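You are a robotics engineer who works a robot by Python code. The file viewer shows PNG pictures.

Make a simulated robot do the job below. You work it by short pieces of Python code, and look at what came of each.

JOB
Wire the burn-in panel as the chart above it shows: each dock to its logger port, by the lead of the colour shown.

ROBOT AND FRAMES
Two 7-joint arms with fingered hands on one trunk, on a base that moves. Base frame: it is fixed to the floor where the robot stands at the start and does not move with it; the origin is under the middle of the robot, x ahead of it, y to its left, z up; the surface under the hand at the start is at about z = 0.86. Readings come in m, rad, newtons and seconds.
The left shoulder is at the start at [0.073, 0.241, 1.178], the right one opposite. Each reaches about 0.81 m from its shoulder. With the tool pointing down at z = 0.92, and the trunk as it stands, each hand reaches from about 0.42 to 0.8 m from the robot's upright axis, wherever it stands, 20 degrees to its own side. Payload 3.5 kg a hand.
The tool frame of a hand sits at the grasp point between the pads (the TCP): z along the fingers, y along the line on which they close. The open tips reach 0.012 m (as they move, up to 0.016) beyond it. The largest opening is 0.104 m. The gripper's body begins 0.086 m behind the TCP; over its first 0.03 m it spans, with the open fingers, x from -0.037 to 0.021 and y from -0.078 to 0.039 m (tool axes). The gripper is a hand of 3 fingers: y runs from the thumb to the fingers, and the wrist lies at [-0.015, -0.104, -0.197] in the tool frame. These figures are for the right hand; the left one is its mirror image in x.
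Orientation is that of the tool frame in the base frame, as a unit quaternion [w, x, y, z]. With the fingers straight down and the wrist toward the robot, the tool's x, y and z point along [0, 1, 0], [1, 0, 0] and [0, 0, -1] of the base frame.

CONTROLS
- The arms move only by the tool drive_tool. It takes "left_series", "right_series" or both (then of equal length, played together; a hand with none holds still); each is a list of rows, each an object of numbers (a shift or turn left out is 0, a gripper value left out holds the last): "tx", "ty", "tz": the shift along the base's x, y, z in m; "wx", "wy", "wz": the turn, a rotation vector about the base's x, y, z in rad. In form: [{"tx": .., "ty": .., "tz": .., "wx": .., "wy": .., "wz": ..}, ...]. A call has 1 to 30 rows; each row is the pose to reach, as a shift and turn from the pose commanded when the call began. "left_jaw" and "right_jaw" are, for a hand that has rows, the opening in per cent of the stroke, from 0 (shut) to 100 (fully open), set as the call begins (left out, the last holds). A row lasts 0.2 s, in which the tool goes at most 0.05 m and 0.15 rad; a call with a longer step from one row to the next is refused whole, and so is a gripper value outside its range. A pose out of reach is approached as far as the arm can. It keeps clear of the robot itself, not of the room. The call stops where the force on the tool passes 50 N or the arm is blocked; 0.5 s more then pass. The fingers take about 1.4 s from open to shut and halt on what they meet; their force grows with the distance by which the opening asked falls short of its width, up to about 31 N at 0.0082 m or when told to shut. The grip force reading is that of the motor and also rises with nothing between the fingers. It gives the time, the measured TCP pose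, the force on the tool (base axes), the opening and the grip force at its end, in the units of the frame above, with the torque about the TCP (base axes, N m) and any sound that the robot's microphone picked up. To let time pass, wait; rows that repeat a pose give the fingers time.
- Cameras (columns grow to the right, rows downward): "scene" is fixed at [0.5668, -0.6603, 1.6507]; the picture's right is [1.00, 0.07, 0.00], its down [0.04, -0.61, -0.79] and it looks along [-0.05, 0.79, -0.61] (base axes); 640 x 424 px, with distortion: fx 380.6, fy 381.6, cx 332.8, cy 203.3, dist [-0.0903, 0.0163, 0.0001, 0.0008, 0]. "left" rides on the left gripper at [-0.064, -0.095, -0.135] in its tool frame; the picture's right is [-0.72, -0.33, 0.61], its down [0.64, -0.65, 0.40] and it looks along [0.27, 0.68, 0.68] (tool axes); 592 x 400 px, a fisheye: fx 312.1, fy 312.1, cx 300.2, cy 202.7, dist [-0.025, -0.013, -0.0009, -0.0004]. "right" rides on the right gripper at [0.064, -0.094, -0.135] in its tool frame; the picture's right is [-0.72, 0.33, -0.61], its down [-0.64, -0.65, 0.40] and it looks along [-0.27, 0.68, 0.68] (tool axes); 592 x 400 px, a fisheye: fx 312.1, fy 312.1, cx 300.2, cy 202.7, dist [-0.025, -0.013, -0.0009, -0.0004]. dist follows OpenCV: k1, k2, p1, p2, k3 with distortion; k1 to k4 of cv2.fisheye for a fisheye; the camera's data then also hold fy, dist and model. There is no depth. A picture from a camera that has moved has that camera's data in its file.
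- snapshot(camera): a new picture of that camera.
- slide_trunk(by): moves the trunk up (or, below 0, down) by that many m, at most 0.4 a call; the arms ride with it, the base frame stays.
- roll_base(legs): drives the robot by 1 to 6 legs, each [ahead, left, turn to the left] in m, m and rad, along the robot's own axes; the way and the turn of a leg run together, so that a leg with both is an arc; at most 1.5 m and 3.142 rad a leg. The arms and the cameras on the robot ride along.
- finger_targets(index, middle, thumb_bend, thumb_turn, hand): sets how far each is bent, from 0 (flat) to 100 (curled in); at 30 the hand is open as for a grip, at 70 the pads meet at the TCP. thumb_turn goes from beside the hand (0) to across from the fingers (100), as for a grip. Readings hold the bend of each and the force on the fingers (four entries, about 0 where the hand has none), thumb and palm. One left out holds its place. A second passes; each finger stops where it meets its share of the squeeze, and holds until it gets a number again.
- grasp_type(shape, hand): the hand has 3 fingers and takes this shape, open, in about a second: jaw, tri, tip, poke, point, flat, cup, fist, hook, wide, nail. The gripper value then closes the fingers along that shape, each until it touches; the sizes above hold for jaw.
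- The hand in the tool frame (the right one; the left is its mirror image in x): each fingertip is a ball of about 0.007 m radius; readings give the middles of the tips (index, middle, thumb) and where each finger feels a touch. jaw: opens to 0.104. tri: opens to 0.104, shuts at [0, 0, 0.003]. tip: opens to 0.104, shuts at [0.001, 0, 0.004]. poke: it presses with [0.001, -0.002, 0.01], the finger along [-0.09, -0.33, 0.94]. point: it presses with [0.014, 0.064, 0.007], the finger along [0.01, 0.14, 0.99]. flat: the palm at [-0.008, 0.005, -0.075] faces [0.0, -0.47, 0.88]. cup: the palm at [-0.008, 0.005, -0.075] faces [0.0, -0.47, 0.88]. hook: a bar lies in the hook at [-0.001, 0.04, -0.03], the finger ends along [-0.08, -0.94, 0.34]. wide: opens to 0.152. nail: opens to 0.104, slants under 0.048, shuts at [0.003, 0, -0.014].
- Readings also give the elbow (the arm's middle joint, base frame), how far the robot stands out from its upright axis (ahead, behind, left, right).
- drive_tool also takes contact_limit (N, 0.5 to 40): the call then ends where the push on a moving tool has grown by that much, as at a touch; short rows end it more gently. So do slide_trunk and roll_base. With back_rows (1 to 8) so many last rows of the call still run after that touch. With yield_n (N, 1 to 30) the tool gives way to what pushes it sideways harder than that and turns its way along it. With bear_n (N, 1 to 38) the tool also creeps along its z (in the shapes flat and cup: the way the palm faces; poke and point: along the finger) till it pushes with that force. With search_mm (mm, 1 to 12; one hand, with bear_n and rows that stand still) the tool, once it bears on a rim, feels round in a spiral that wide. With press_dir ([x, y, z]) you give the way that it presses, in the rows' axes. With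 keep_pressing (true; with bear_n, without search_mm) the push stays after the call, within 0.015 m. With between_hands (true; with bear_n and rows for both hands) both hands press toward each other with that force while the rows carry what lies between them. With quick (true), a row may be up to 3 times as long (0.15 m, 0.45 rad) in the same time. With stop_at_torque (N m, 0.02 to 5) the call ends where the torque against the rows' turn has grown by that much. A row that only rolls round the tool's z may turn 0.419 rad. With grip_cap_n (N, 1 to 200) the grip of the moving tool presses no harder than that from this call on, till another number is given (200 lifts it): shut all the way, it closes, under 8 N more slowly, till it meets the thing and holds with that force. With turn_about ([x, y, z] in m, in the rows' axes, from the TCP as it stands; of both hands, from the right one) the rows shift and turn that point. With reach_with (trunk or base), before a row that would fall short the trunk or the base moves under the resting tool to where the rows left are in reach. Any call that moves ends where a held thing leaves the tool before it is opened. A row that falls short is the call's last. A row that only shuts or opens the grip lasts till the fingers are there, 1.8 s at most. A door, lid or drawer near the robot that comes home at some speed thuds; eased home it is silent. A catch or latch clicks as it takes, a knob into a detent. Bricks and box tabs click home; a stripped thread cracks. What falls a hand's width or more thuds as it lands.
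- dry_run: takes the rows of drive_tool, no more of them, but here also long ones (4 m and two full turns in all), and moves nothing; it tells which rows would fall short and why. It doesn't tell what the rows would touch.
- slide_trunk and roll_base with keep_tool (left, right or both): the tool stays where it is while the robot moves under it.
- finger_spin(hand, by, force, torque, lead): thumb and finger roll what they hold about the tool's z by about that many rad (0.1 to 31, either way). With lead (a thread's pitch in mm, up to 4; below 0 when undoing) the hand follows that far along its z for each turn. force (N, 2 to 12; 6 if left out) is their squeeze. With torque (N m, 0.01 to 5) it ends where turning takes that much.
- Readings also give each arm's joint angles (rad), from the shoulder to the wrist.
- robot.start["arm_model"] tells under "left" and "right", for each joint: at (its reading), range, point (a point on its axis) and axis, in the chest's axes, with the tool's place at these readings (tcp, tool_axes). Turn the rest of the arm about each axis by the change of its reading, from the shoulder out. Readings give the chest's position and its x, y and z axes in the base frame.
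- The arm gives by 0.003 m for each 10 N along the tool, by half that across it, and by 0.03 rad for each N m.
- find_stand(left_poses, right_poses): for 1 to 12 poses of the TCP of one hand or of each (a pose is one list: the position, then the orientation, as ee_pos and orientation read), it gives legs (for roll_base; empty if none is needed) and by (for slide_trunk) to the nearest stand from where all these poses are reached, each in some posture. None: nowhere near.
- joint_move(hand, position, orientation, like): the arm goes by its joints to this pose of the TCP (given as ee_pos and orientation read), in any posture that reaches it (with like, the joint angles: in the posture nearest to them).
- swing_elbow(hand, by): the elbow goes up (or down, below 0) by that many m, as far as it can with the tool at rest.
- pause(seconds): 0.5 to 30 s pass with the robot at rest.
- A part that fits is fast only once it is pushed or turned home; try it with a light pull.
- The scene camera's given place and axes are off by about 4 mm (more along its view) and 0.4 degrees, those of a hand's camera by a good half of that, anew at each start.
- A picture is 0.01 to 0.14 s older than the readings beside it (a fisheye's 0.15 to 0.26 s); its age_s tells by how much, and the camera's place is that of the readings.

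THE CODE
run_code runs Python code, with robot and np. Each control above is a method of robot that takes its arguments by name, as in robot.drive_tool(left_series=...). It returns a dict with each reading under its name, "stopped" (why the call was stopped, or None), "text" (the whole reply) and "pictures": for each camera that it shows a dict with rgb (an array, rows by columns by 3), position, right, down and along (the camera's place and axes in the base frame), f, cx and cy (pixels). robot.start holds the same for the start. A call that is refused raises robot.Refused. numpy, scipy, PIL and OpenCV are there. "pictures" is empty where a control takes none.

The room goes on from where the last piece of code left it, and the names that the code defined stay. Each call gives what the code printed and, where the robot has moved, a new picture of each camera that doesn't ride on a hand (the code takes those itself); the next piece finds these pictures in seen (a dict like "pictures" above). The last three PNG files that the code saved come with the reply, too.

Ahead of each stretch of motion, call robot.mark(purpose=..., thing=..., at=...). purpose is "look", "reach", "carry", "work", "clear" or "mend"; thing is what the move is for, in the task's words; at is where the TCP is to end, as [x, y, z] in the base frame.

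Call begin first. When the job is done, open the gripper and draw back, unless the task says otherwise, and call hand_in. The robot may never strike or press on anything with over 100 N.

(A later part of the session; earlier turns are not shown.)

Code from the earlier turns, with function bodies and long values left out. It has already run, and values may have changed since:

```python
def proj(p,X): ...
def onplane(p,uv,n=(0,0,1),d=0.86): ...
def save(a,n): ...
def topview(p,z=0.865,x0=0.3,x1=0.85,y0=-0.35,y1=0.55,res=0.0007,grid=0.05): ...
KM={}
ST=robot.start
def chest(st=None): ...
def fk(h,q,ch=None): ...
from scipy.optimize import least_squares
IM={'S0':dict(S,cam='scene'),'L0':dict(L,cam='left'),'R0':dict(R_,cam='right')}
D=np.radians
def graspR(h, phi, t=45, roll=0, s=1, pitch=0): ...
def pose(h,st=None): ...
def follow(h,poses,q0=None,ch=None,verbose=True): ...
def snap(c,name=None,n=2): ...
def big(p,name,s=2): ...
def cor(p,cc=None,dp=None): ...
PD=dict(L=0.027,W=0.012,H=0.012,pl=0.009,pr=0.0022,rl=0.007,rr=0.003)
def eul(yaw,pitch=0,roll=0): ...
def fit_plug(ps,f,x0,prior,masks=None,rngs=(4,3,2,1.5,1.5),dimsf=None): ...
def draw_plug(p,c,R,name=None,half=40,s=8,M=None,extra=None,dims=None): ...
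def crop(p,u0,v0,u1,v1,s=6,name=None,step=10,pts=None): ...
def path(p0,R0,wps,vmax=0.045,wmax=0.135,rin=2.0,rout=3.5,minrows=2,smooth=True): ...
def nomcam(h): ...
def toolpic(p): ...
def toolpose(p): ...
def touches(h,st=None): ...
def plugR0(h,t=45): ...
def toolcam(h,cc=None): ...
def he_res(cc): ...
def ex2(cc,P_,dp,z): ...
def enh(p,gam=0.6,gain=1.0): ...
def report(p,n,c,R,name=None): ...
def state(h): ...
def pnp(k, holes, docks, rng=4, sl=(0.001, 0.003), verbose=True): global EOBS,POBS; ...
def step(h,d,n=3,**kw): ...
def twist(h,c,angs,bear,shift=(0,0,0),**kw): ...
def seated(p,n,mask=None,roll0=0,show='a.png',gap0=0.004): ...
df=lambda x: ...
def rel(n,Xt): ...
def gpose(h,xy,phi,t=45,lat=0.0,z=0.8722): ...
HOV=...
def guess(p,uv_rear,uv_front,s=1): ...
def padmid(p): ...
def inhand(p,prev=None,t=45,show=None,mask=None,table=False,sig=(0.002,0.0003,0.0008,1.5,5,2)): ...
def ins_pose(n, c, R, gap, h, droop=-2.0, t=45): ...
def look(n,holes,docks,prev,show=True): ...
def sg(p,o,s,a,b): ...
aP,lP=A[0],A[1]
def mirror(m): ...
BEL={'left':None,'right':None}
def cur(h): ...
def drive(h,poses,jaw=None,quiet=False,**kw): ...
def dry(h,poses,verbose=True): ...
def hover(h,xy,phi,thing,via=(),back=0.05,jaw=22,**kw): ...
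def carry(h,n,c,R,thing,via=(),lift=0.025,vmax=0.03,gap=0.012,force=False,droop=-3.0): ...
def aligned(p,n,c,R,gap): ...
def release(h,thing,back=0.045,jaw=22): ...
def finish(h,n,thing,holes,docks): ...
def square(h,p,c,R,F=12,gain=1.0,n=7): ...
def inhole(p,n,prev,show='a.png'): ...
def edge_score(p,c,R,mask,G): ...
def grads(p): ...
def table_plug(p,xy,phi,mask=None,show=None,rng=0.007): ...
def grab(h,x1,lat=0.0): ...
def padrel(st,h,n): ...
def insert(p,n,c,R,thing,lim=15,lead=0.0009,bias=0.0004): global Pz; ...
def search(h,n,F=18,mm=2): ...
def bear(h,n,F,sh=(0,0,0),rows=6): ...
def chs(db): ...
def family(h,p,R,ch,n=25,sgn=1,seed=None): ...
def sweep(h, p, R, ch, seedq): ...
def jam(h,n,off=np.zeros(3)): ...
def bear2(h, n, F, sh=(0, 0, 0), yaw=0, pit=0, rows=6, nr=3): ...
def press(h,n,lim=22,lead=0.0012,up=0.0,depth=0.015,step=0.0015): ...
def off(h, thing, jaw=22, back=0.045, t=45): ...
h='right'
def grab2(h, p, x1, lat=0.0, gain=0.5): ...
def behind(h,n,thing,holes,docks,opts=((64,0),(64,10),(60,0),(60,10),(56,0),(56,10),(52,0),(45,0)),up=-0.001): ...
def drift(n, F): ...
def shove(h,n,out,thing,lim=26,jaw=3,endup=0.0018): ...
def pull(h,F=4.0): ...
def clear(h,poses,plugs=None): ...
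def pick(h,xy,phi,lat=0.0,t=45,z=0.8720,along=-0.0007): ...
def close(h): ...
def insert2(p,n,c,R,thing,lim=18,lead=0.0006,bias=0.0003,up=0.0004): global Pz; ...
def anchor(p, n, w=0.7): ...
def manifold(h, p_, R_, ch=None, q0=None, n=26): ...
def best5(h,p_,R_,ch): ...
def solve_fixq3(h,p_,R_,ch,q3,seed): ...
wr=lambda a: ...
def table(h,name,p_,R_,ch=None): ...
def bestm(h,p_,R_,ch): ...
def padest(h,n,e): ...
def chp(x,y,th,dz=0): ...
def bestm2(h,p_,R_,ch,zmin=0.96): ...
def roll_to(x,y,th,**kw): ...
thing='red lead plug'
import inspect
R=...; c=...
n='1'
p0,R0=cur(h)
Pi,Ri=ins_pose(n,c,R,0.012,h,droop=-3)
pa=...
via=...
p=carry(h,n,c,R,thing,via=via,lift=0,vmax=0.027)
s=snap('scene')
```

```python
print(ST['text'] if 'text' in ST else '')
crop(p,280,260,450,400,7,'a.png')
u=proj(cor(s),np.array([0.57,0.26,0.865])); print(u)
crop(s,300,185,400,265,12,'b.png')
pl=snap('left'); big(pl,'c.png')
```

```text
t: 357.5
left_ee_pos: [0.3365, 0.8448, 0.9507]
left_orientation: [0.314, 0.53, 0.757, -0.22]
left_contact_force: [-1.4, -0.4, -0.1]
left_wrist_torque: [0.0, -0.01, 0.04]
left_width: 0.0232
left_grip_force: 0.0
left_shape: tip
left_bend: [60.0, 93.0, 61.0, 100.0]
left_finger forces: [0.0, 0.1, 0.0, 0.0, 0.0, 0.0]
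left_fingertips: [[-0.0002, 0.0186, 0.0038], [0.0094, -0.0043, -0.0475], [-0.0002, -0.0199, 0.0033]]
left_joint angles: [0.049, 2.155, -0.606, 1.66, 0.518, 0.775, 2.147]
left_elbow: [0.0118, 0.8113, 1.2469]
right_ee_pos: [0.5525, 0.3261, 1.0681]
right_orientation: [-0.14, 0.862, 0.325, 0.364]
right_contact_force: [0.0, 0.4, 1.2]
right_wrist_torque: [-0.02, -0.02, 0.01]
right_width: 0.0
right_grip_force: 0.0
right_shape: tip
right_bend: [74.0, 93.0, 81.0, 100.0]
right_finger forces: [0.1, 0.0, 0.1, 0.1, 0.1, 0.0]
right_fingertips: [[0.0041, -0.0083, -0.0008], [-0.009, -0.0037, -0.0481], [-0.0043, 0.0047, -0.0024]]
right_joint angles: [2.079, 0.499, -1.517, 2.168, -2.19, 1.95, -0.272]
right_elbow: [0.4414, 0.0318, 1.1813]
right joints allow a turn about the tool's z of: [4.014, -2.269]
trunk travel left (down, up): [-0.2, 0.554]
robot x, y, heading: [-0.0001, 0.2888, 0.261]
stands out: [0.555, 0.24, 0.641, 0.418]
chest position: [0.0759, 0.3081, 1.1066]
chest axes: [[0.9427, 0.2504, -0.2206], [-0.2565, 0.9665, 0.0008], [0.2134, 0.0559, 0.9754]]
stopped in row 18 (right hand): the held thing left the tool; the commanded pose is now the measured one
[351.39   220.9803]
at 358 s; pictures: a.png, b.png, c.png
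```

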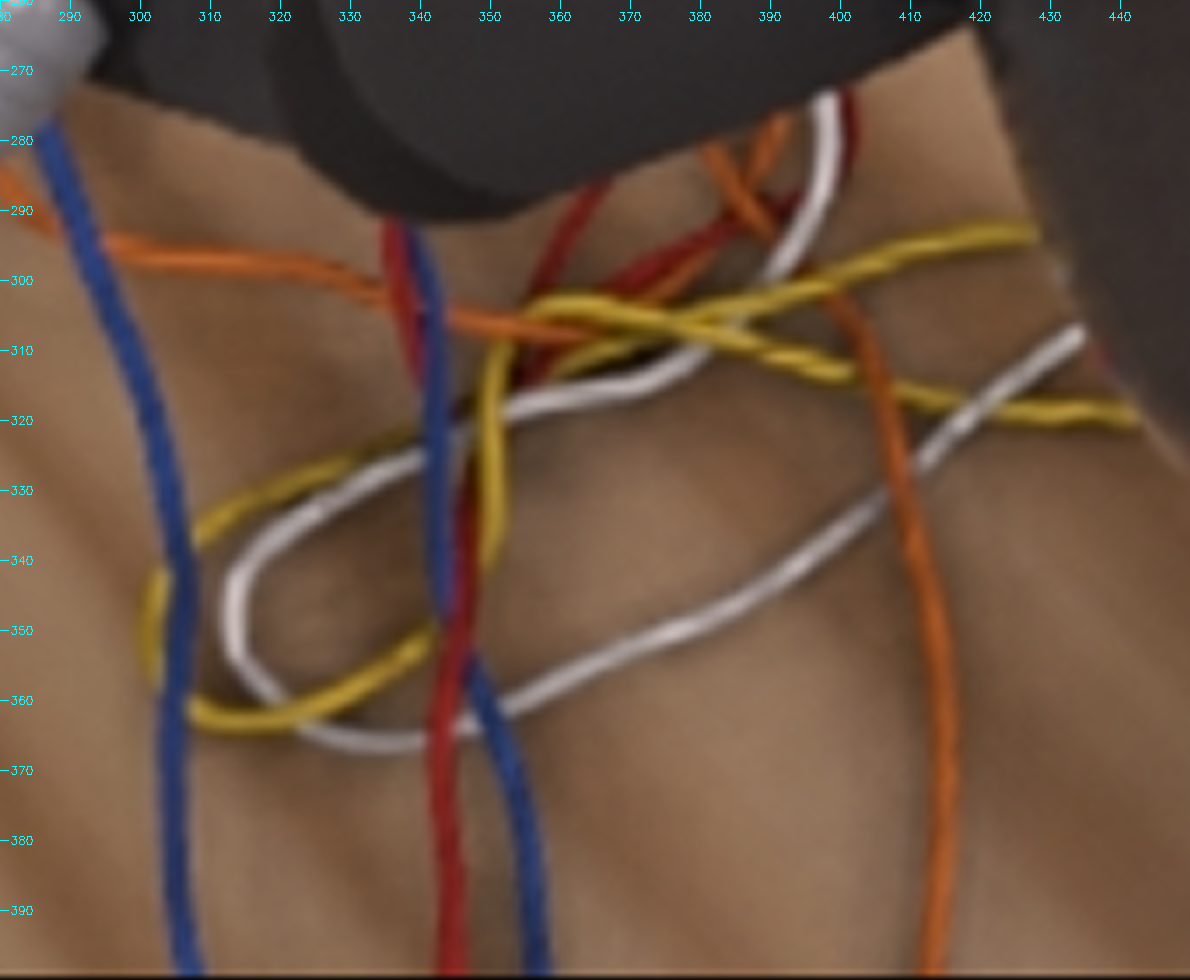

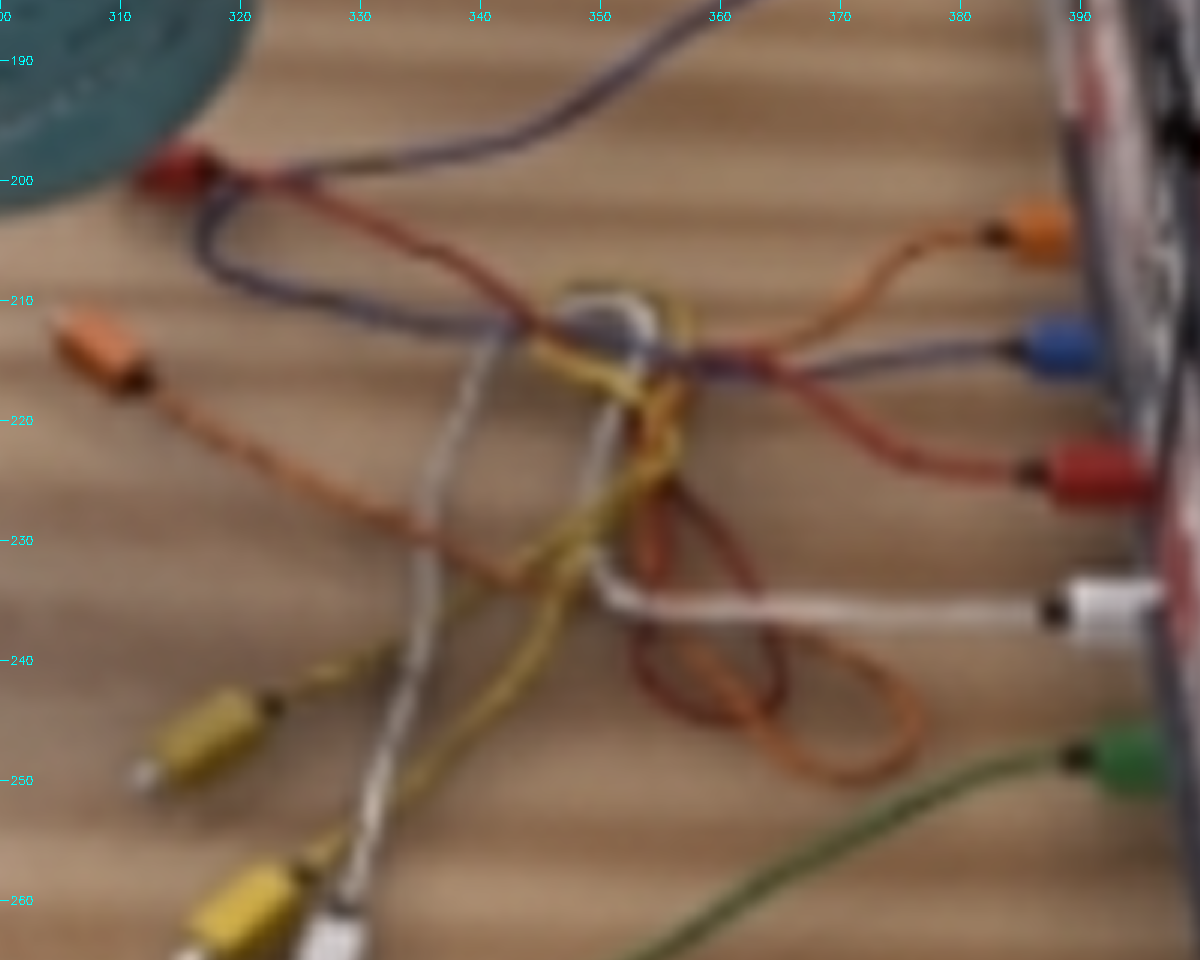

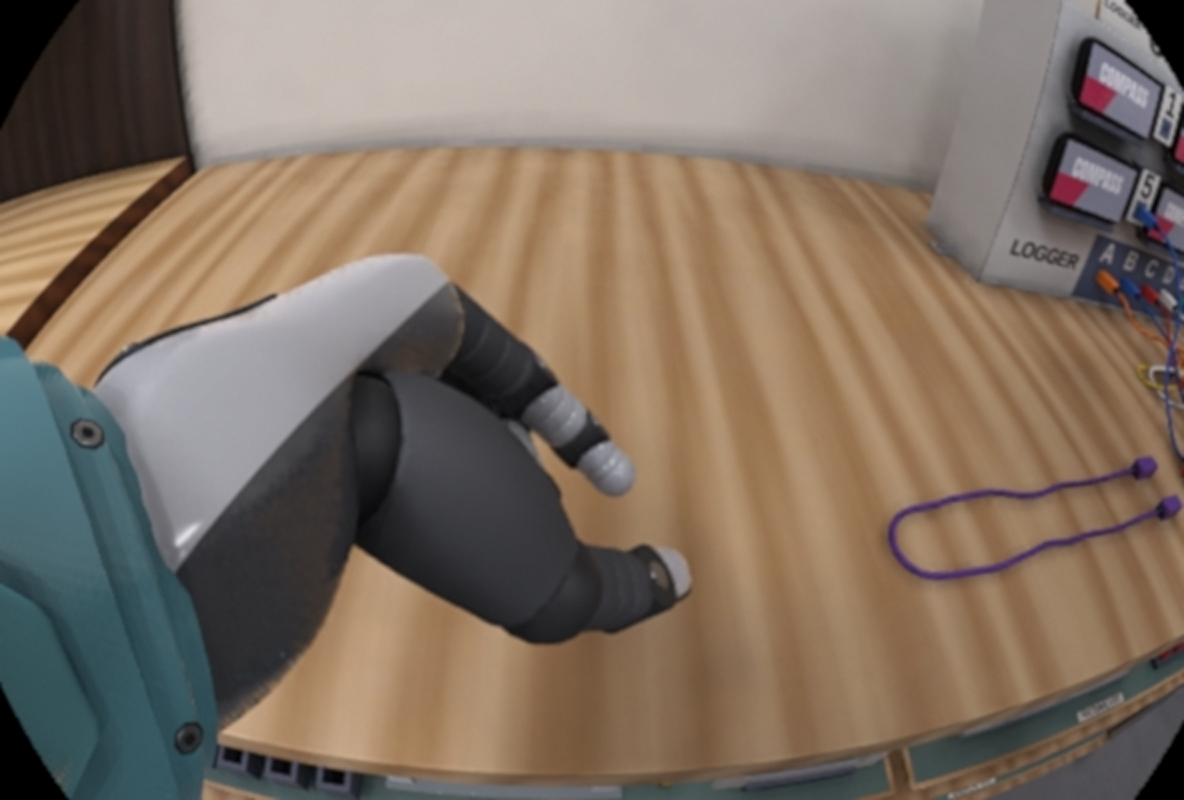

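```python
for k,v in IM.items():
    st=v.get('st')
    if not st or v['cam']=='scene': continue
    hh=v['cam']
    if st[hh+'_grip_force']>20:
        print(k,st['t'],'w',st[hh+'_width'],'z %.3f'%st[hh+'_ee_pos'][2],st[hh+'_fingertips'][0],st[hh+'_fingertips'][2],st.get(hh+'_touch'),st[hh+'_contact_force'])
```

```text
L7 17.6 w 0.0093 z 0.904 [-0.0025, 0.0094, 0.0041] [-0.0014, -0.0119, 0.0023] [[-0.0023, 0.0045, 0.0033], None, [-0.0015, -0.0082, 0.0037]] [0.6, -1.0, 0.7]
L8 20.6 w 0.0074 z 0.901 [-0.0013, 0.0096, 0.0049] [-0.0012, -0.0111, 0.0023] [[-0.0013, 0.0059, 0.0035], None, [-0.001, -0.0072, 0.0016]] [-4.6, 0.8, 2.0]
L9 22.4 w 0.0074 z 0.903 [-0.0013, 0.0096, 0.0049] [-0.0002, -0.011, 0.0025] [[-0.001, 0.0054, 0.0031], None, [0.0, -0.0072, 0.0022]] [-13.3, -1.5, 1.5]
L10 23.9 w 0.0073 z 0.903 [-0.0008, 0.0108, 0.0047] [0.0025, -0.0107, 0.0023] [[-0.0011, 0.0066, 0.0035], None, [0.0022, -0.0071, 0.0017]] [-16.3, 0.3, 3.0]
L23 24.9 w 0.0072 z 0.904 [-0.0008, 0.0108, 0.0047] [0.0017, -0.0105, 0.0024] [[-0.0013, 0.0059, 0.0044], None, [0.0025, -0.0067, 0.0019]] [-8.5, 0.0, 1.9]
L24 26.2 w 0.0071 z 0.903 [-0.0016, 0.0087, 0.0041] [0.0004, -0.0111, 0.0021] [[-0.0011, 0.0065, 0.0037], None, [0.0006, -0.0076, 0.0016]] [4.8, 0.4, 1.6]
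L25 29.0 w 0.0071 z 0.904 [-0.0012, 0.0093, 0.004] [0.0044, -0.0104, 0.0008] [[0.0002, 0.006, 0.0042], None, [0.0035, -0.0058, 0.0018]] [-15.6, 0.3, 3.6]
L37 58.9 w 0.0072 z 0.905 [-0.0005, 0.0101, 0.0038] [0.0008, -0.0106, 0.0026] [[-0.0012, 0.0058, 0.0028], None, [0.0, -0.0075, 0.0022]] [-7.1, -0.6, 1.5]
L38 60.0 w 0.0073 z 0.903 [-0.0016, 0.01, 0.0039] [-0.0027, -0.0122, 0.0025] [[-0.002, 0.006, 0.004], None, [-0.0024, -0.0065, 0.0024]] [3.4, -0.8, -0.7]
R53 94.5 w 0.0068 z 0.904 [0.0017, 0.0075, 0.0042] [-0.001, -0.0109, 0.0021] [[0.0008, 0.0059, 0.0033], None, [-0.0012, -0.007, 0.0018]] [-7.6, 0.9, 2.7]
R54 95.8 w 0.0069 z 0.905 [0.002, 0.0091, 0.0032] [-0.001, -0.0109, 0.0021] [[0.0008, 0.0068, 0.0031], None, [-0.0005, -0.0061, 0.0016]] [-14.4, -2.3, 1.4]
R55 97.4 w 0.0069 z 0.901 [0.0017, 0.008, 0.0039] [0.0018, -0.011, 0.0028] [[0.0011, 0.0056, 0.0035], None, [0.0013, -0.0071, 0.0019]] [-10.3, 0.6, 0.0]
R59 108.8 w 0.0078 z 0.872 [0.0014, 0.011, 0.0031] [0.0011, -0.0102, 0.0017] [[0.0013, 0.0077, 0.0027], None, [0.0013, -0.0064, 0.003]] [-0.1, -0.3, -0.1]
R60 112.8 w 0.0077 z 0.904 [0.0014, 0.011, 0.0031] [0.0011, -0.0102, 0.0017] [[0.0009, 0.0066, 0.0032], None, [0.001, -0.0066, 0.0026]] [-0.6, 0.0, 0.1]
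R61 116.0 w 0.0078 z 0.905 [0.0014, 0.011, 0.0031] [-0.0015, -0.0099, 0.0021] [[0.0, 0.0067, 0.0025], None, [-0.0016, -0.0065, 0.0019]] [-5.9, -1.2, 1.2]
R62 132.5 w 0.0077 z 0.907 [0.0009, 0.0096, 0.0029] [0.0022, -0.0113, 0.0026] [[0.0017, 0.0073, 0.0027], None, [0.0017, -0.0058, 0.0019]] [-1.9, 0.3, -3.9]
R74 156.1 w 0.0061 z 0.905 [0.0015, 0.0108, 0.0034] [-0.0034, -0.0097, 0.0026] [[0.0002, 0.0067, 0.0038], None, [-0.0014, -0.0057, 0.0023]] [-6.3, 0.3, 4.4]
R75 157.5 w 0.0061 z 0.906 [0.0015, 0.0108, 0.0034] [-0.0053, -0.0084, 0.0006] [[0.0002, 0.0072, 0.0041], None, [-0.0038, -0.0055, 0.0022]] [-16.4, -1.7, 1.7]
R76 159.1 w 0.0063 z 0.907 [0.0015, 0.0108, 0.0034] [-0.0069, -0.0077, 0.0006] [[0.0001, 0.0082, 0.0037], None, [-0.0071, -0.0042, 0.0016]] [-16.9, -4.1, 3.6]
R78 162.2 w 0.0089 z 0.903 [0.0005, 0.0099, 0.0033] [-0.0003, -0.0109, 0.0022] [[0.001, 0.0055, 0.0034], None, [0.0014, -0.0072, 0.0019]] [0.4, -0.9, -0.7]
R79 164.6 w 0.0087 z 0.903 [0.0013, 0.0096, 0.0041] [-0.0049, -0.01, 0.0009] [[-0.001, 0.007, 0.0041], None, [-0.0039, -0.0045, 0.0008]] [-19.8, -3.6, 2.8]
R80 166.2 w 0.0087 z 0.904 [0.001, 0.0108, 0.0045] [-0.0068, -0.0091, 0.0006] [[0.0002, 0.0084, 0.0047], None, [-0.005, -0.0052, 0.0001]] [-17.4, -4.9, 2.2]
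R82 178.2 w 0.0004 z 0.901 [0.0013, 0.0088, 0.005] [-0.0051, -0.0113, 0.003] [[0.001, 0.0062, 0.0057], None, [-0.0032, -0.0071, 0.0034]] [-7.5, -2.1, 2.6]
R101 224.1 w 0.0001 z 0.867 [0.0042, -0.0134, -0.0041] [-0.0048, 0.0101, -0.0051] [None, None, [-0.0055, -0.018, 0.0107]] [10.2, 4.7, 5.0]
R109 243.9 w 0.0043 z 1.001 [0.0012, 0.0079, 0.0039] [-0.0049, -0.0127, 0.0019] [[0.0007, 0.0051, 0.0034], None, [-0.0037, -0.0082, 0.0023]] [-6.2, 0.7, 2.8]
R110 245.7 w 0.0043 z 1.002 [0.0012, 0.0079, 0.0039] [-0.0071, -0.0107, 0.0022] [[-0.0004, 0.0046, 0.0033], None, [-0.0055, -0.0069, 0.0021]] [-15.8, -0.3, 1.7]
R111 246.6 w 0.0044 z 1.000 [0.001, 0.009, 0.0045] [-0.005, -0.0105, 0.0013] [[-0.0002, 0.0054, 0.0038], None, [-0.0035, -0.0067, 0.002]] [-5.7, -5.3, 2.6]
R142 337.3 w 0.0079 z 1.002 [0.0011, 0.0089, 0.0036] [-0.0032, -0.0113, 0.0018] [[0.0001, 0.0062, 0.0033], None, [-0.0017, -0.0077, 0.0015]] [-6.7, -3.0, 1.2]
R148 353.6 w 0.0051 z 0.872 [0.0004, 0.0086, 0.0036] [0.0001, -0.0119, 0.0015] [[0.0009, 0.0041, 0.0045], None, [0.0008, -0.0082, 0.0032]] [-0.2, -1.7, 0.2]
at 358 s; pictures: none, as the robot has not moved
```

```python
s=snap('scene',n=6)
crop(s,298,188,338,222,28,'a.png',step=5)
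save(topview(cor(s),z=0.869,x0=0.38,x1=0.62,y0=0.22,y1=0.46,res=0.00025,grid=0.02),'b.png')
crop(pl,540,200,592,290,11,'c.png')
```

```text
at 358 s; pictures: a.png, b.png, c.png
```

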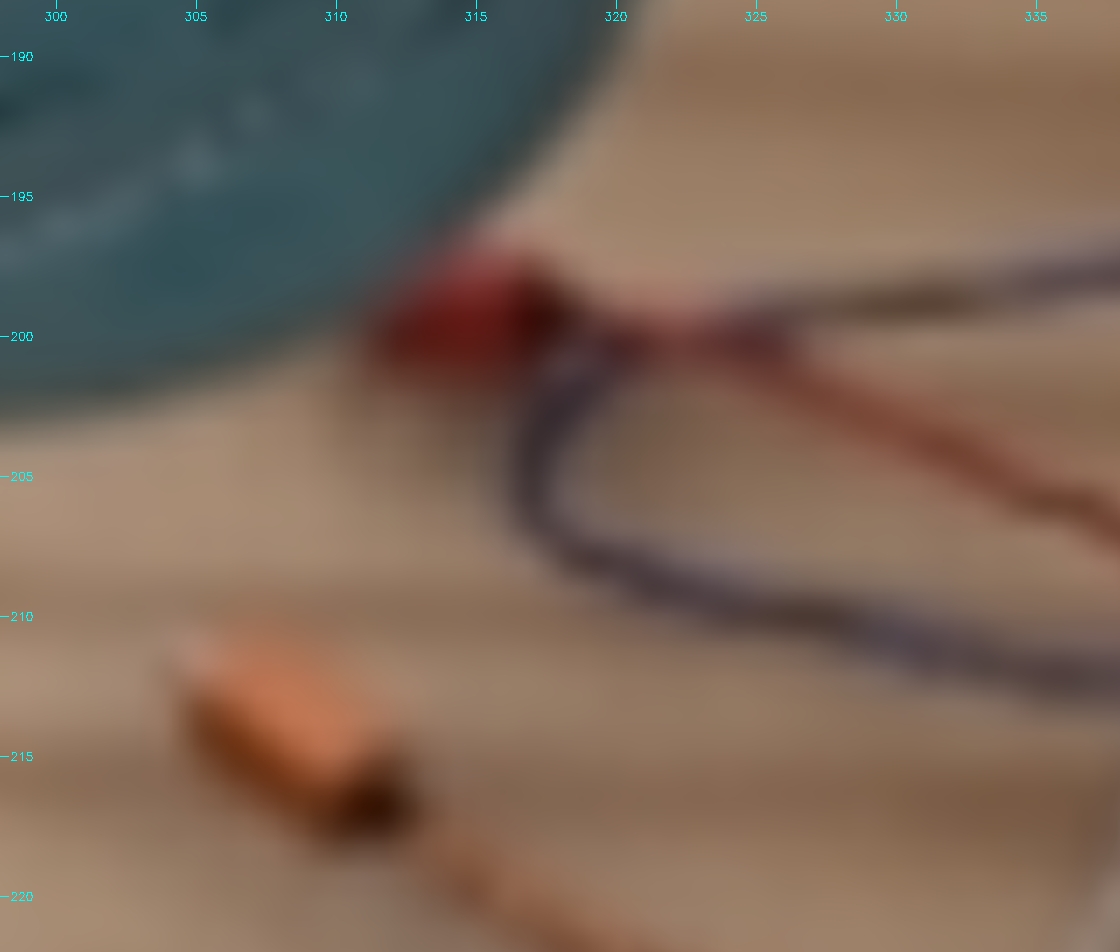

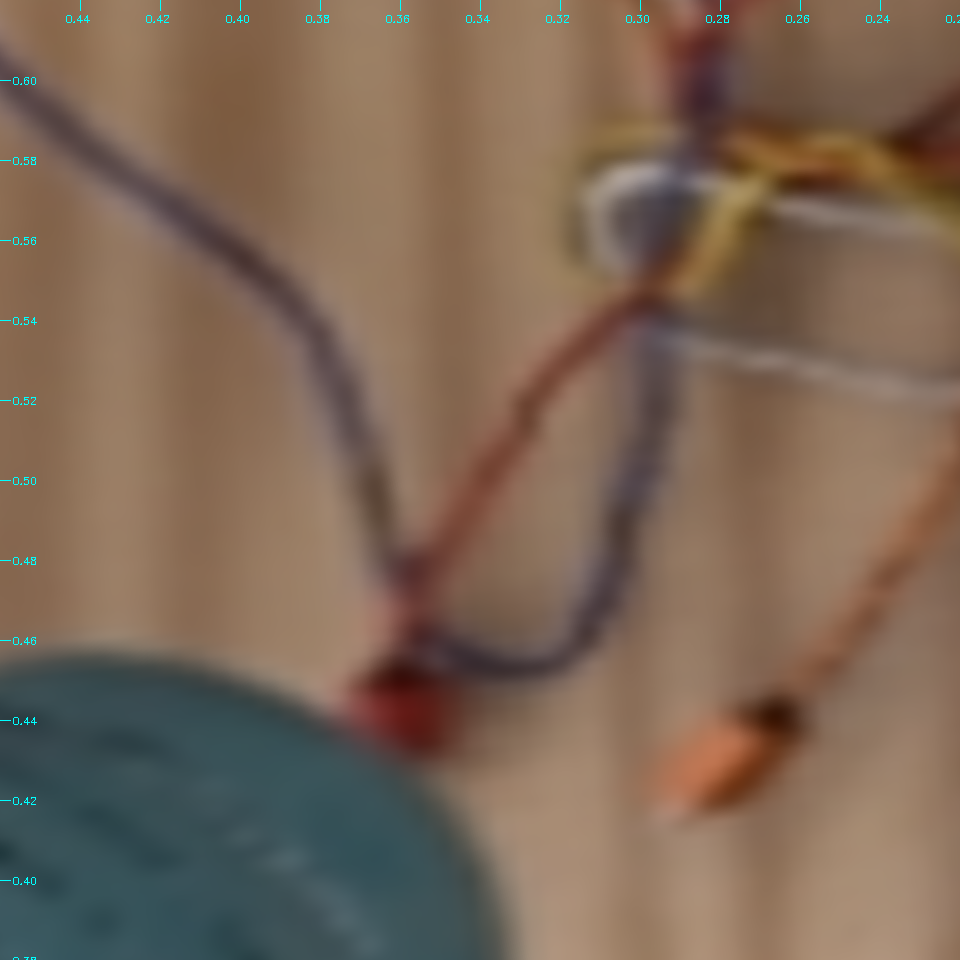

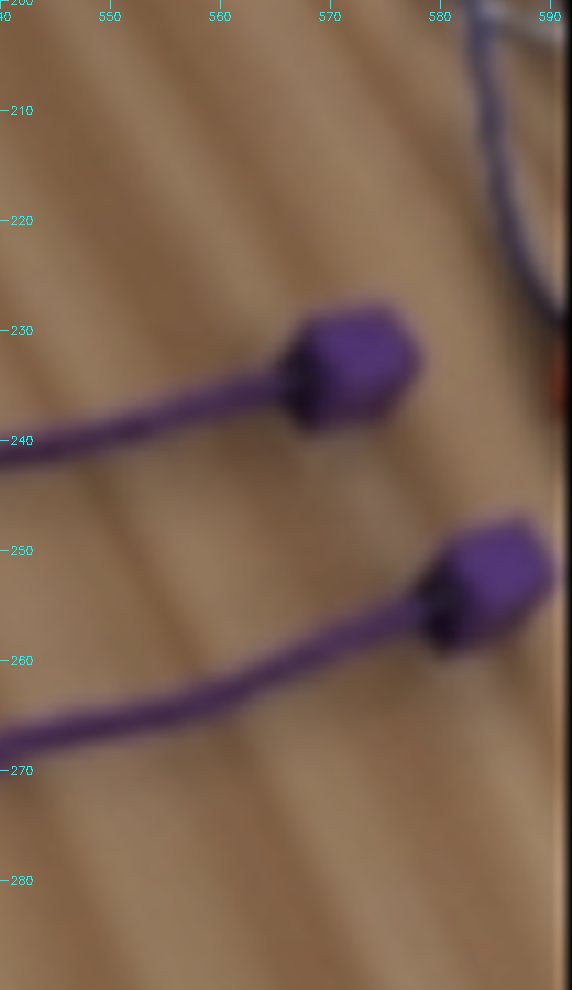

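```python
print(chest()); print(chp(0,0.289,15,-0.07))
```

```text
(array([0.0759, 0.3081, 1.1066]), array([[ 0.9427, -0.2565,  0.2134],
       [ 0.2504,  0.9665,  0.0559],
       [-0.2206,  0.0008,  0.9754]]))
(array([0.076 , 0.3084, 1.0366]), array([[ 0.9425, -0.2573,  0.2134],
       [ 0.2511,  0.9663,  0.056 ],
       [-0.2206,  0.0008,  0.9754]]))
at 358 s; pictures: none, as the robot has not moved
```

```python
print(KM['right']['rng'])
def bestm3(h,p_,R_,ch,zmin=0.97):
    lo,hi=KM[h]['rng'].T; best=(-9,None)
    for q3,q1 in((-0.6,0.6),(-1.0,0.9),(-1.3,1.2),(-1.6,1.4),(-1.9,1.6),(-2.2,1.9),(-2.5,2.3)):
        q,e=solve_fixq3(h,p_,R_,ch,q3,np.array([q1,0.6,q3,1.5,-2.0,1.0,-1.8]))
        if e>1e-3: continue
        if q[5]<0: q=q+np.array([0,0,0,0,np.pi,-2*q[5],np.pi])
        q[4]=wr(q[4]+1.5)-1.5; q[6]=wr(q[6]+1.5)-1.5; el=fk(h,q,ch)[2][3]
        if el[2]<zmin: continue
        m=np.min(np.minimum(q-lo,hi-q))
        if m>best[0]: best=(m,q,el)
    return '%.2f %s el %s'%(best[0],best[1].round(2),best[2].round(2)) if best[1] is not None else None
G,Rg=gpose(h,(0.438,0.357),172); P1,R1=ins_pose('1',c,R,-0.01,h)
for bx,by,th in((0,0.289,15),(0,0.289,30),(0,0.289,40),(0,0.289,50),(0,0.2,25),(0,0.2,35),(0.03,0.2,40),(0.0,0.12,30)):
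    ch=chp(bx,by,th); print((bx,by,th),'pick',bestm3(h,G,Rg,ch),'\n      dock1',bestm3(h,P1,R1,ch))
```

```text
[[-1.1519  2.9671]
 [-0.4014  2.5656]
 [-2.5656  2.5656]
 [ 0.0349  2.5133]
 [-2.8623  2.8623]
 [-2.0071  2.0071]
 [-3.002   3.002 ]]
(0, 0.289, 15) pick -0.36 [ 1.39  0.63 -1.3   1.54 -1.    1.16 -3.36] el [ 0.43 -0.01  1.01] 
      dock1 0.22 [ 2.44 -0.04 -2.2   1.17 -1.56  1.79 -0.14] el [0.39 0.18 1.27]
(0, 0.289, 30) pick -0.29 [ 1.09  1.05 -1.    1.84 -1.04  1.11 -3.29] el [ 0.45 -0.02  1.  ] 
      dock1 0.07 [ 2.69  0.25 -2.5   1.58 -1.42  1.71  0.04] el [0.41 0.18 1.32]
(0, 0.289, 40) pick -0.37 [ 0.62  1.33 -0.6   1.99 -0.94  1.02 -3.37] el [ 0.46 -0.02  1.03] 
      dock1 0.07 [ 2.77  0.57 -2.5   1.79 -1.54  1.87  0.13] el [0.45 0.16 1.31]
(0, 0.289, 50) pick -0.41 [ 2.53  1.89 -2.5   2.08 -0.94  1.06 -3.41] el [ 0.44 -0.01  1.03] 
      dock1 -0.11 [ 2.87  0.93 -2.5   1.96 -1.7   2.12  0.15] el [0.5  0.15 1.26]
(0, 0.2, 25) pick -0.24 [ 1.38  0.67 -1.3   1.58 -1.05  1.03 -3.24] el [ 0.47 -0.03  1.01] 
      dock1 0.11 [ 2.37 -0.05 -2.2   1.02 -1.57  1.9  -0.13] el [0.41 0.17 1.25]
(0, 0.2, 35) pick -0.15 [ 1.12  0.92 -1.    1.78 -1.16  1.05 -3.15] el [ 0.48 -0.03  0.99] 
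      dock1 0.07 [ 2.59  0.12 -2.5   1.34 -1.35  1.77  0.01] el [0.42 0.17 1.3 ]
(0.03, 0.2, 40) pick -0.09 [ 1.04  1.11 -1.    1.99 -1.15  0.9  -3.09] el [ 0.52 -0.04  1.01] 
      dock1 0.07 [ 2.69  0.24 -2.5   1.57 -1.33  1.82  0.15] el [0.45 0.17 1.32]
(0.0, 0.12, 30) pick -0.18 [ 1.4   0.56 -1.3   1.46 -1.1   0.98 -3.18] el [ 0.49 -0.03  1.01] 
      dock1 0.07 [ 2.27 -0.3  -2.5   0.52 -1.35  1.87 -0.33] el [0.38 0.18 1.21]
at 358 s; pictures: none, as the robot has not moved
```

```python
BEL[h]=None
xy=np.array([0.438,0.357]); G,Rg=gpose(h,xy,149); Hv=G-0.05*Rg[:,2]; p0,R0=cur(h)
pa=path(p0,R0,[(np.array([0.51,0.345,0.995]),graspR(h,100)),(Hv,Rg)]); print(len(pa))
r=dry(h,pa+[(G,Rg)]); follow(h,pa); print(clear(h,pa))
if 'every row' in r['text']:
    robot.mark(purpose='mend',thing=thing,at=G.tolist()); drive(h,pa,jaw=22); p=snap(h); big(p,'a.png')
    crop(p,170,220,320,340,8,'b.png')
    s=snap('scene'); crop(s,298,180,348,222,22,'c.png',step=5)
```

```text
18
every row is in reach
  max err 0.0000 min margin 0.13 end q [ 1.05  0.7  -0.75  1.8  -1.42  1.19 -2.87] elbow [ 0.388 -0.044  0.952]
(0.0688, 13, 7, '5')
t=361.6 stop=None p=[0.4714 0.3394 0.9073] F=[-0.8, -0.3, -0.4] T=[-0.01, 0.02, 0.0] w=0.0205 g=0.2 ff=[0.0, 0.0, 0.0, 0.0, 0.1, 0.1]
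   tips [[0.0007, 0.0182, 0.004], [-0.0087, -0.0026, -0.0472], [0.0004, -0.0202, 0.0036]] q [1.473, 0.878, -1.363, 1.806, -1.084, 0.834, -3.0]
    right joints allow a turn about the tool's z of: [2.967, 0.0]
at 362 s; pictures: scene, a.png, b.png, c.png
```

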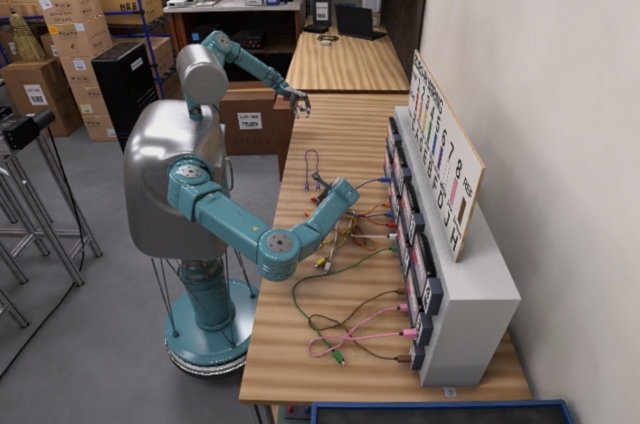

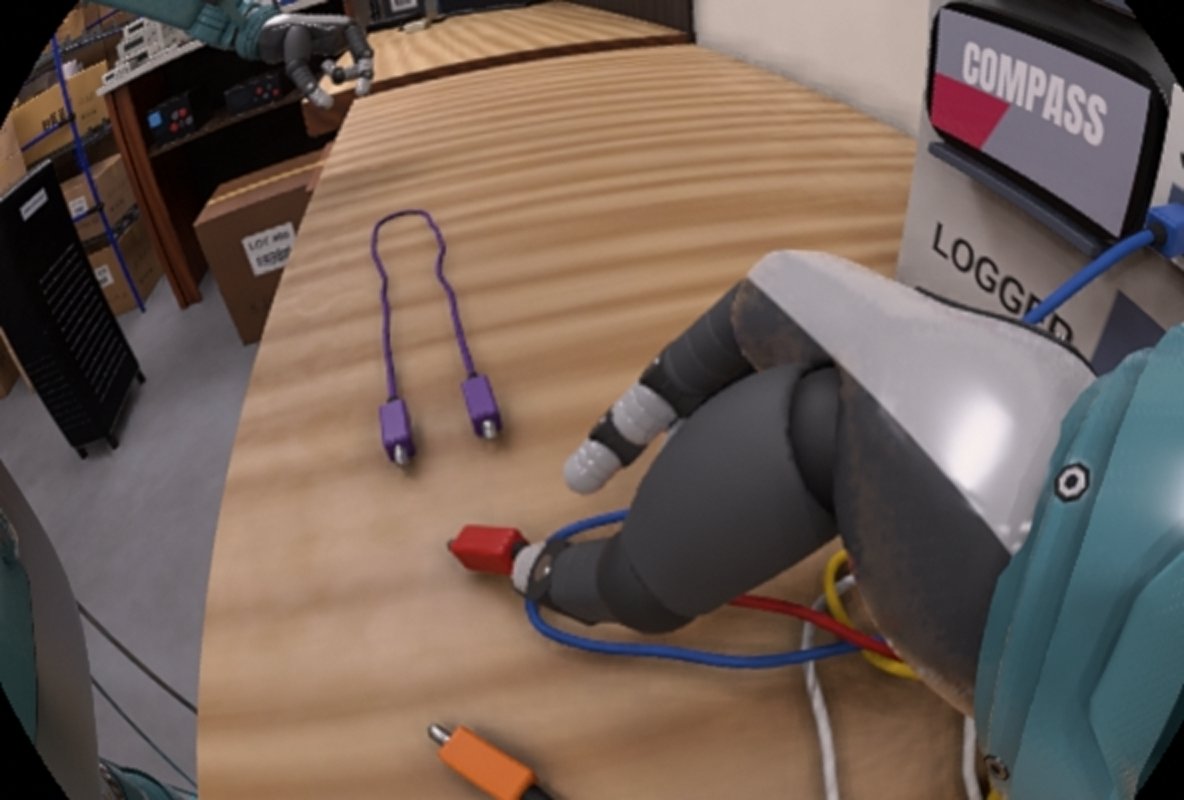

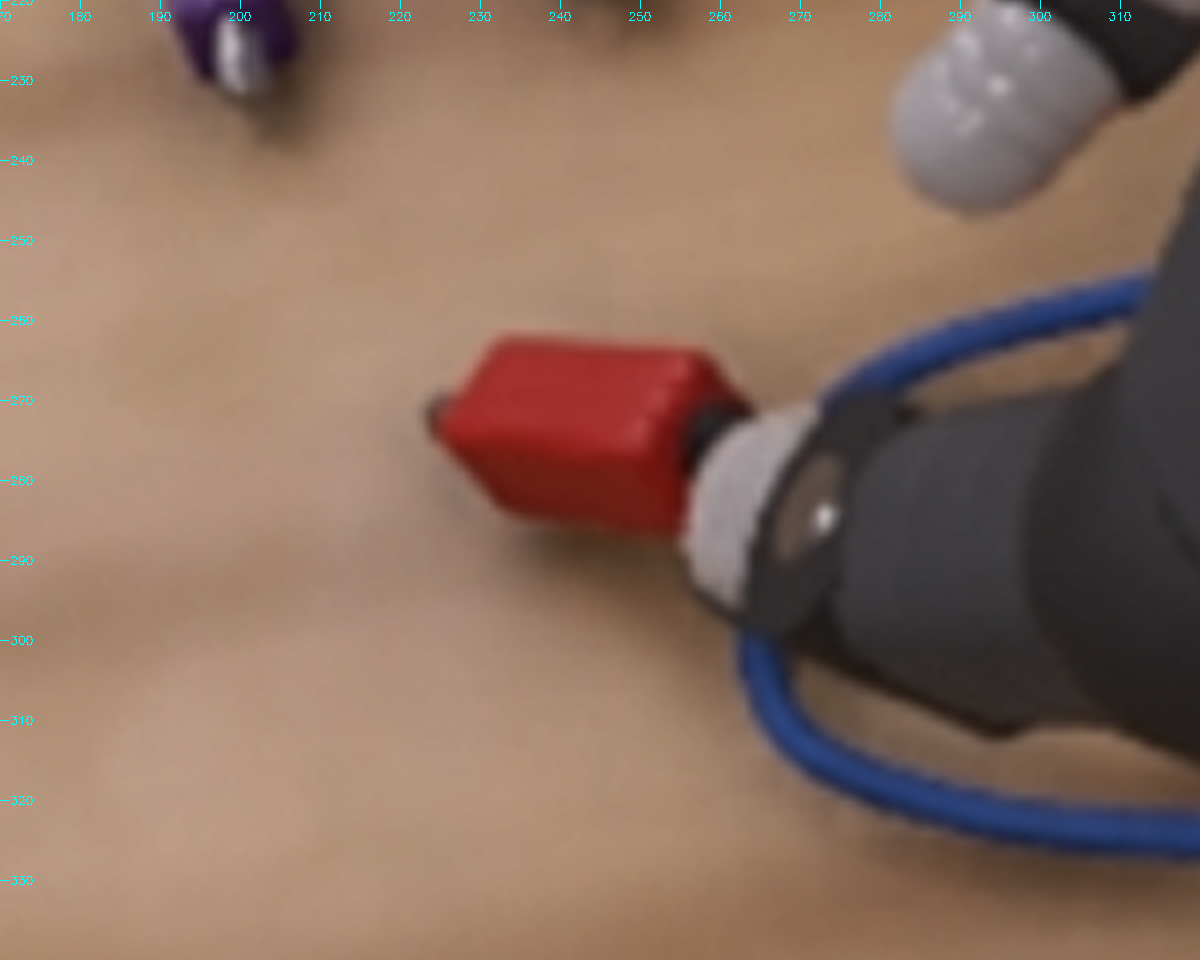

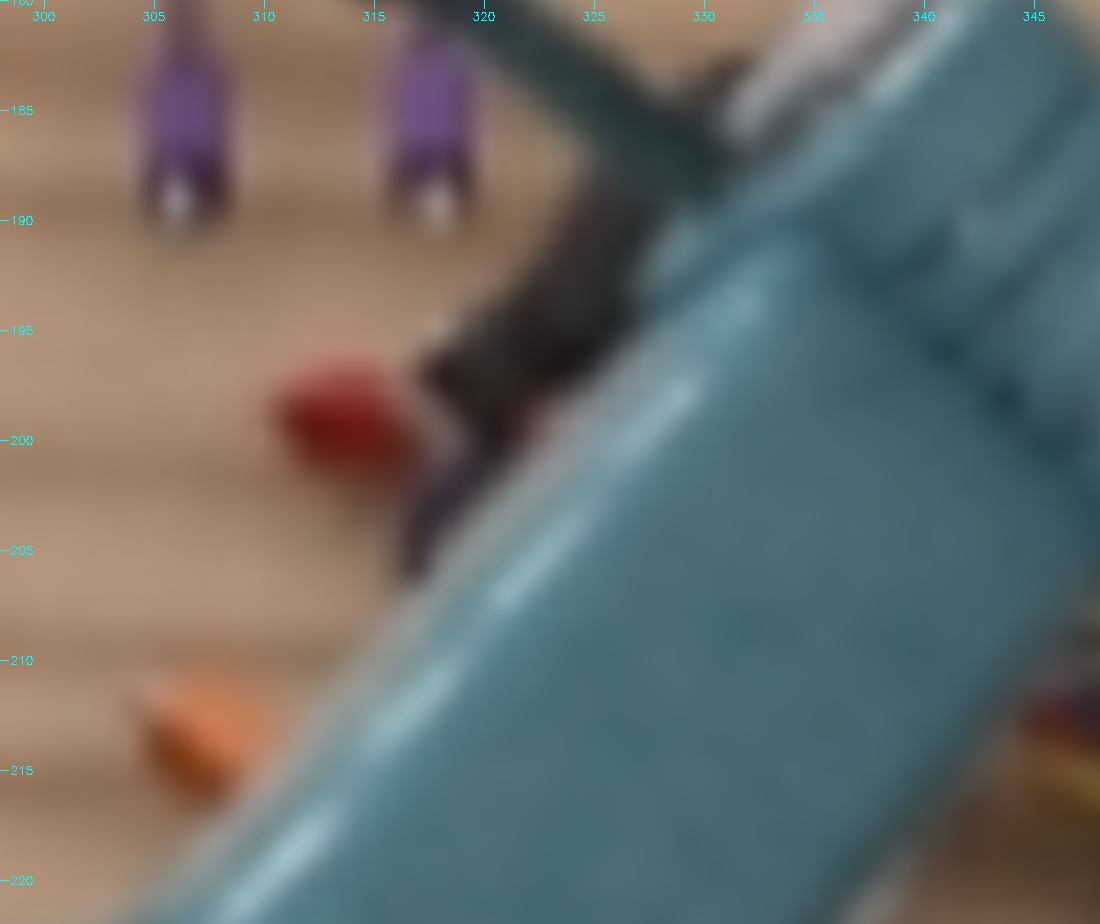

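```python
print(PD); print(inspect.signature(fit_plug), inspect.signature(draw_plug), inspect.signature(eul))
pc=cor(p); L=PD['L']; w=0.006
pts=np.array([[0,-w,w],[0,w,w],[0,w,-w],[-L,-w,w],[-L,w,w]])
uv=np.array([[232.3,262.3],[224.3,273.8],[233,284.7],[258,263.8],[250.5,276]])
def f6(x): return x[:3],eul(*x[3:6])
def res(x):
    c_,R_=f6(x); return np.r_[(np.array([proj(pc,c_+R_@q) for q in pts])-uv).ravel()]
def low(x):
    c_,R_=f6(x); return min((c_+R_@np.array([0,a,b]))[2] for a in(-w,w) for b in(-w,w)), (c_+R_[:,0]*PD['pl'])[2]-0.002
s_=least_squares(res,np.r_[0.427,0.36,0.869,D(155),D(20),0],x_scale=[.001]*3+[.02]*3); print(s_.x[:3].round(4),np.degrees(s_.x[3:]).round(1),s_.fun.round(1),low(s_.x))
s2=least_squares(lambda x:np.r_[res(x),(min(low(x))-0.861)/0.0005],s_.x,x_scale=[.001]*3+[.02]*3); print(s2.x[:3].round(4),np.degrees(s2.x[3:]).round(1),s2.fun.round(1),low(s2.x))
x0=s2.x.copy()
x,sd,rms,Ms=fit_plug([pc],f6,x0,lambda x:np.r_[(x-x0)/np.array([.005,.005,.005,.2,.2,.2]),(min(low(x))-0.861)/0.0007],masks=[HOV[h]],rngs=(2.5,2,1.5,1.5))
print(x[:3].round(4),np.degrees(x[3:]).round(1),np.degrees(sd[3:]).round(1),rms,low(x)); cW,RW=f6(x); print('centre',cW-RW[:,0]*L/2,'axis',RW[:,0])
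draw_plug(pc,cW,RW,'a.png',half=35,s=8,M=Ms[0]); draw_plug(cor(s),cW,RW,'b.png',half=14,s=24)
```

```text
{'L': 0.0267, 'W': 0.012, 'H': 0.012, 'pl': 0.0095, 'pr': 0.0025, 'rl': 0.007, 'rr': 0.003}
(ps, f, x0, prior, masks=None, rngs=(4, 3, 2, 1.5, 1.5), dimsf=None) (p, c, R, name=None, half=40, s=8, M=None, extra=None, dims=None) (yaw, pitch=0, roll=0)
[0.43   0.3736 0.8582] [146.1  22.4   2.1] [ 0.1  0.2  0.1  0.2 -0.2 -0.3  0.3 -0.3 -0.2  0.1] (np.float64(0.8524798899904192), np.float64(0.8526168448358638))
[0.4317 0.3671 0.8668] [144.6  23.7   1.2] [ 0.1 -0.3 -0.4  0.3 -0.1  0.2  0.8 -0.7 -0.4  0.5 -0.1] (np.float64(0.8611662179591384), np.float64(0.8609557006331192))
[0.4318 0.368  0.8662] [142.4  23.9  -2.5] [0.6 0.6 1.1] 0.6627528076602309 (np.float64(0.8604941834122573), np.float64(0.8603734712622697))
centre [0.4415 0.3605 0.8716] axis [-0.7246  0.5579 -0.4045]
at 362 s; pictures: a.png, b.png
```

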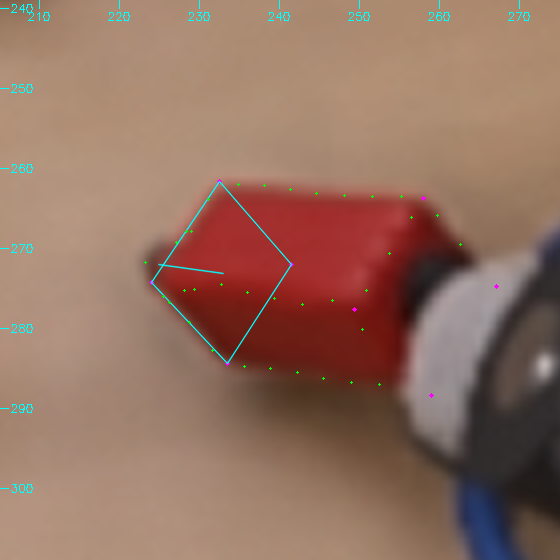

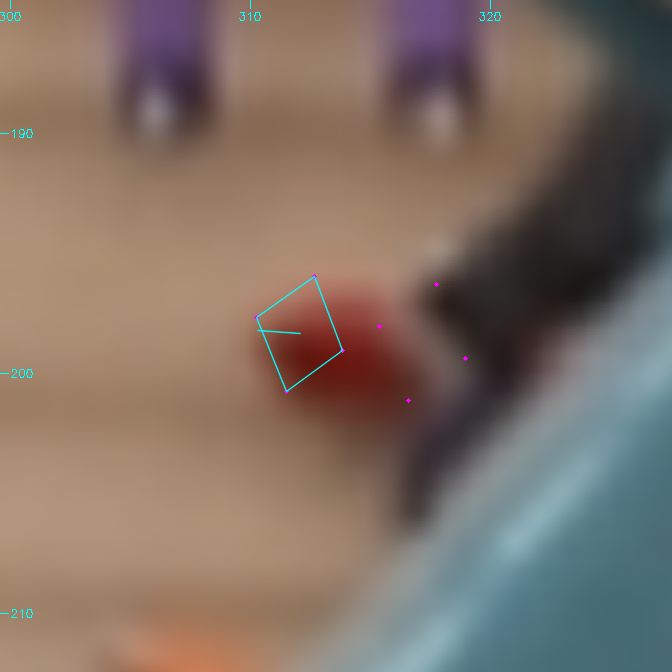

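```python
ph,pit=143.5,23.5; ctr=np.array([0.4413,0.3600,0.8722])
a_=np.array([np.cos(D(ph)),np.sin(D(ph)),0]); l_=np.array([-a_[1],a_[0],0])
for uv_ in [(264,300),(267,310),(276,317),(274,269),(285,262),(300,258)]:
    for z in (0.866,0.876):
        X=onplane(pc,np.array(uv_,float),d=z); print(uv_,z,np.round([(X-ctr)@a_*1e3,(X-ctr)@l_*1e3],1),end=' | ')
    print()
Rg=graspR(h,ph,45-pit); 
tp,tR=toolpose(pc); e=(tp-0.5*(cur(h)[0]+pose(h)[0])); print('offset',e)
G=ctr-0.5*e*[1,1,0]-Rg@np.array([0,-0.001,0.003])+[0,0,0.0005]+0.0005*a_; print(G)
p0,R0=cur(h)
pa=path(p0,R0,[(G-0.022*Rg[:,2],Rg),(G-0.008*Rg[:,2],Rg)],vmax=0.005,wmax=0.06,rin=0,rout=0)+[(G-k*Rg[:,2],Rg) for k in(0.004,0.0015,0)]
print(len(pa)); dry(h,pa); follow(h,pa)
```

```text
(264, 300) 0.866 [-19.8   9.9] | (264, 300) 0.876 [-24.1  14.3] | 
(267, 310) 0.866 [-25.3  16. ] | (267, 310) 0.876 [-29.3  20.1] | 
(276, 317) 0.866 [-33.3  18.4] | (276, 317) 0.876 [-36.8  22.3] | 
(274, 269) 0.866 [-14.1 -16.1] | (274, 269) 0.876 [-18.7 -10.2] | 
(285, 262) 0.866 [-18.8 -24.8] | (285, 262) 0.876 [-23.1 -18.5] | 
(300, 258) 0.866 [-27.5 -32.2] | (300, 258) 0.876 [-31.4 -25.5] | 
offset [0.0004 0.0006 0.0011]
[0.4422 0.3601 0.8755]
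14
every row is in reach
  max err 0.0001 min margin 0.13 end q [ 1.64  0.82 -1.57  2.13 -1.9   0.82 -2.29] elbow [ 0.424 -0.053  1.068]
at 362 s; pictures: scene
```

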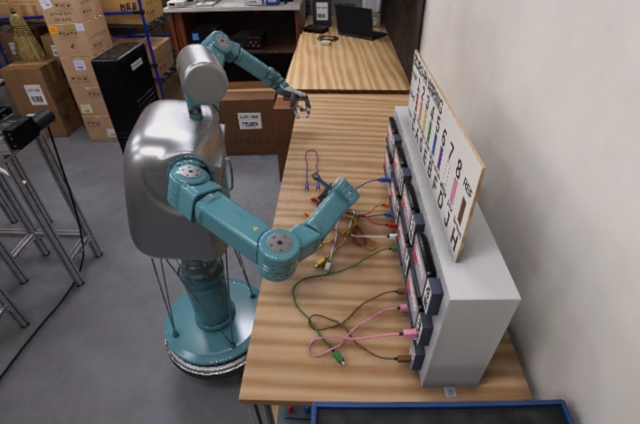

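```python
robot.mark(purpose='mend',thing=thing,at=G.tolist())
drive(h,pa,contact_limit=2.0); print(pose(h)[0]-G)
p=snap(h); pc2=cor(p); draw_plug(pc2,cW,RW,'a.png',half=60,s=7)
q=toolpic(p); R0_=plugR0(h,45); mid=padmid(p)
xx=np.r_[0.0135,0,0,0,0,0]
def f(x):
    R_=R0_@eul(*x[3:6]); return mid+R_@x[:3],R_
best=max(((edge_score(q,*f(np.r_[a,b,0,0,0,0]),HOV[h],grads(q)),a,b) for a in np.arange(0.009,0.018,0.001) for b in np.arange(-0.005,0.0051,0.001)))
print(best); x0=np.r_[best[1],best[2],0,0,0,0]
x,sd,rms,Ms=fit_plug([q],f,x0,lambda x:(x-x0)/np.r_[.003,.003,.001,D(4),D(4),D(4)],masks=[HOV[h]],rngs=(3,2,1.5,1.5))
print(np.round(x[:3]*1e3,1),np.degrees(x[3:]).round(1),rms); draw_plug(q,*f(x),'b.png',half=45,s=8,M=Ms[0],extra=[mid]);
```

```text
t=364.8 stop=None p=[0.4427 0.3601 0.8756] F=[0.4, 0.2, 0.3] T=[-0.01, 0.01, 0.01] w=0.0205 g=0.1 ff=[0.1, 0.0, 0.0, 0.0, 0.0, 0.0]
   tips [[0.0007, 0.0182, 0.004], [-0.0087, -0.0026, -0.0472], [0.0004, -0.0202, 0.0036]] q [1.646, 0.813, -1.585, 2.129, -1.892, 0.798, -2.299]
    right joints allow a turn about the tool's z of: [6.109, -0.349]
[ 0.0005 -0.      0.0001]
(np.float64(0.683214555716919), np.float64(0.011999999999999997), np.float64(0.003))
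[12.2  3.1 -0.4] [0.1 0.3 5.3] 0.8115655548538598
at 365 s; pictures: scene, a.png, b.png
```

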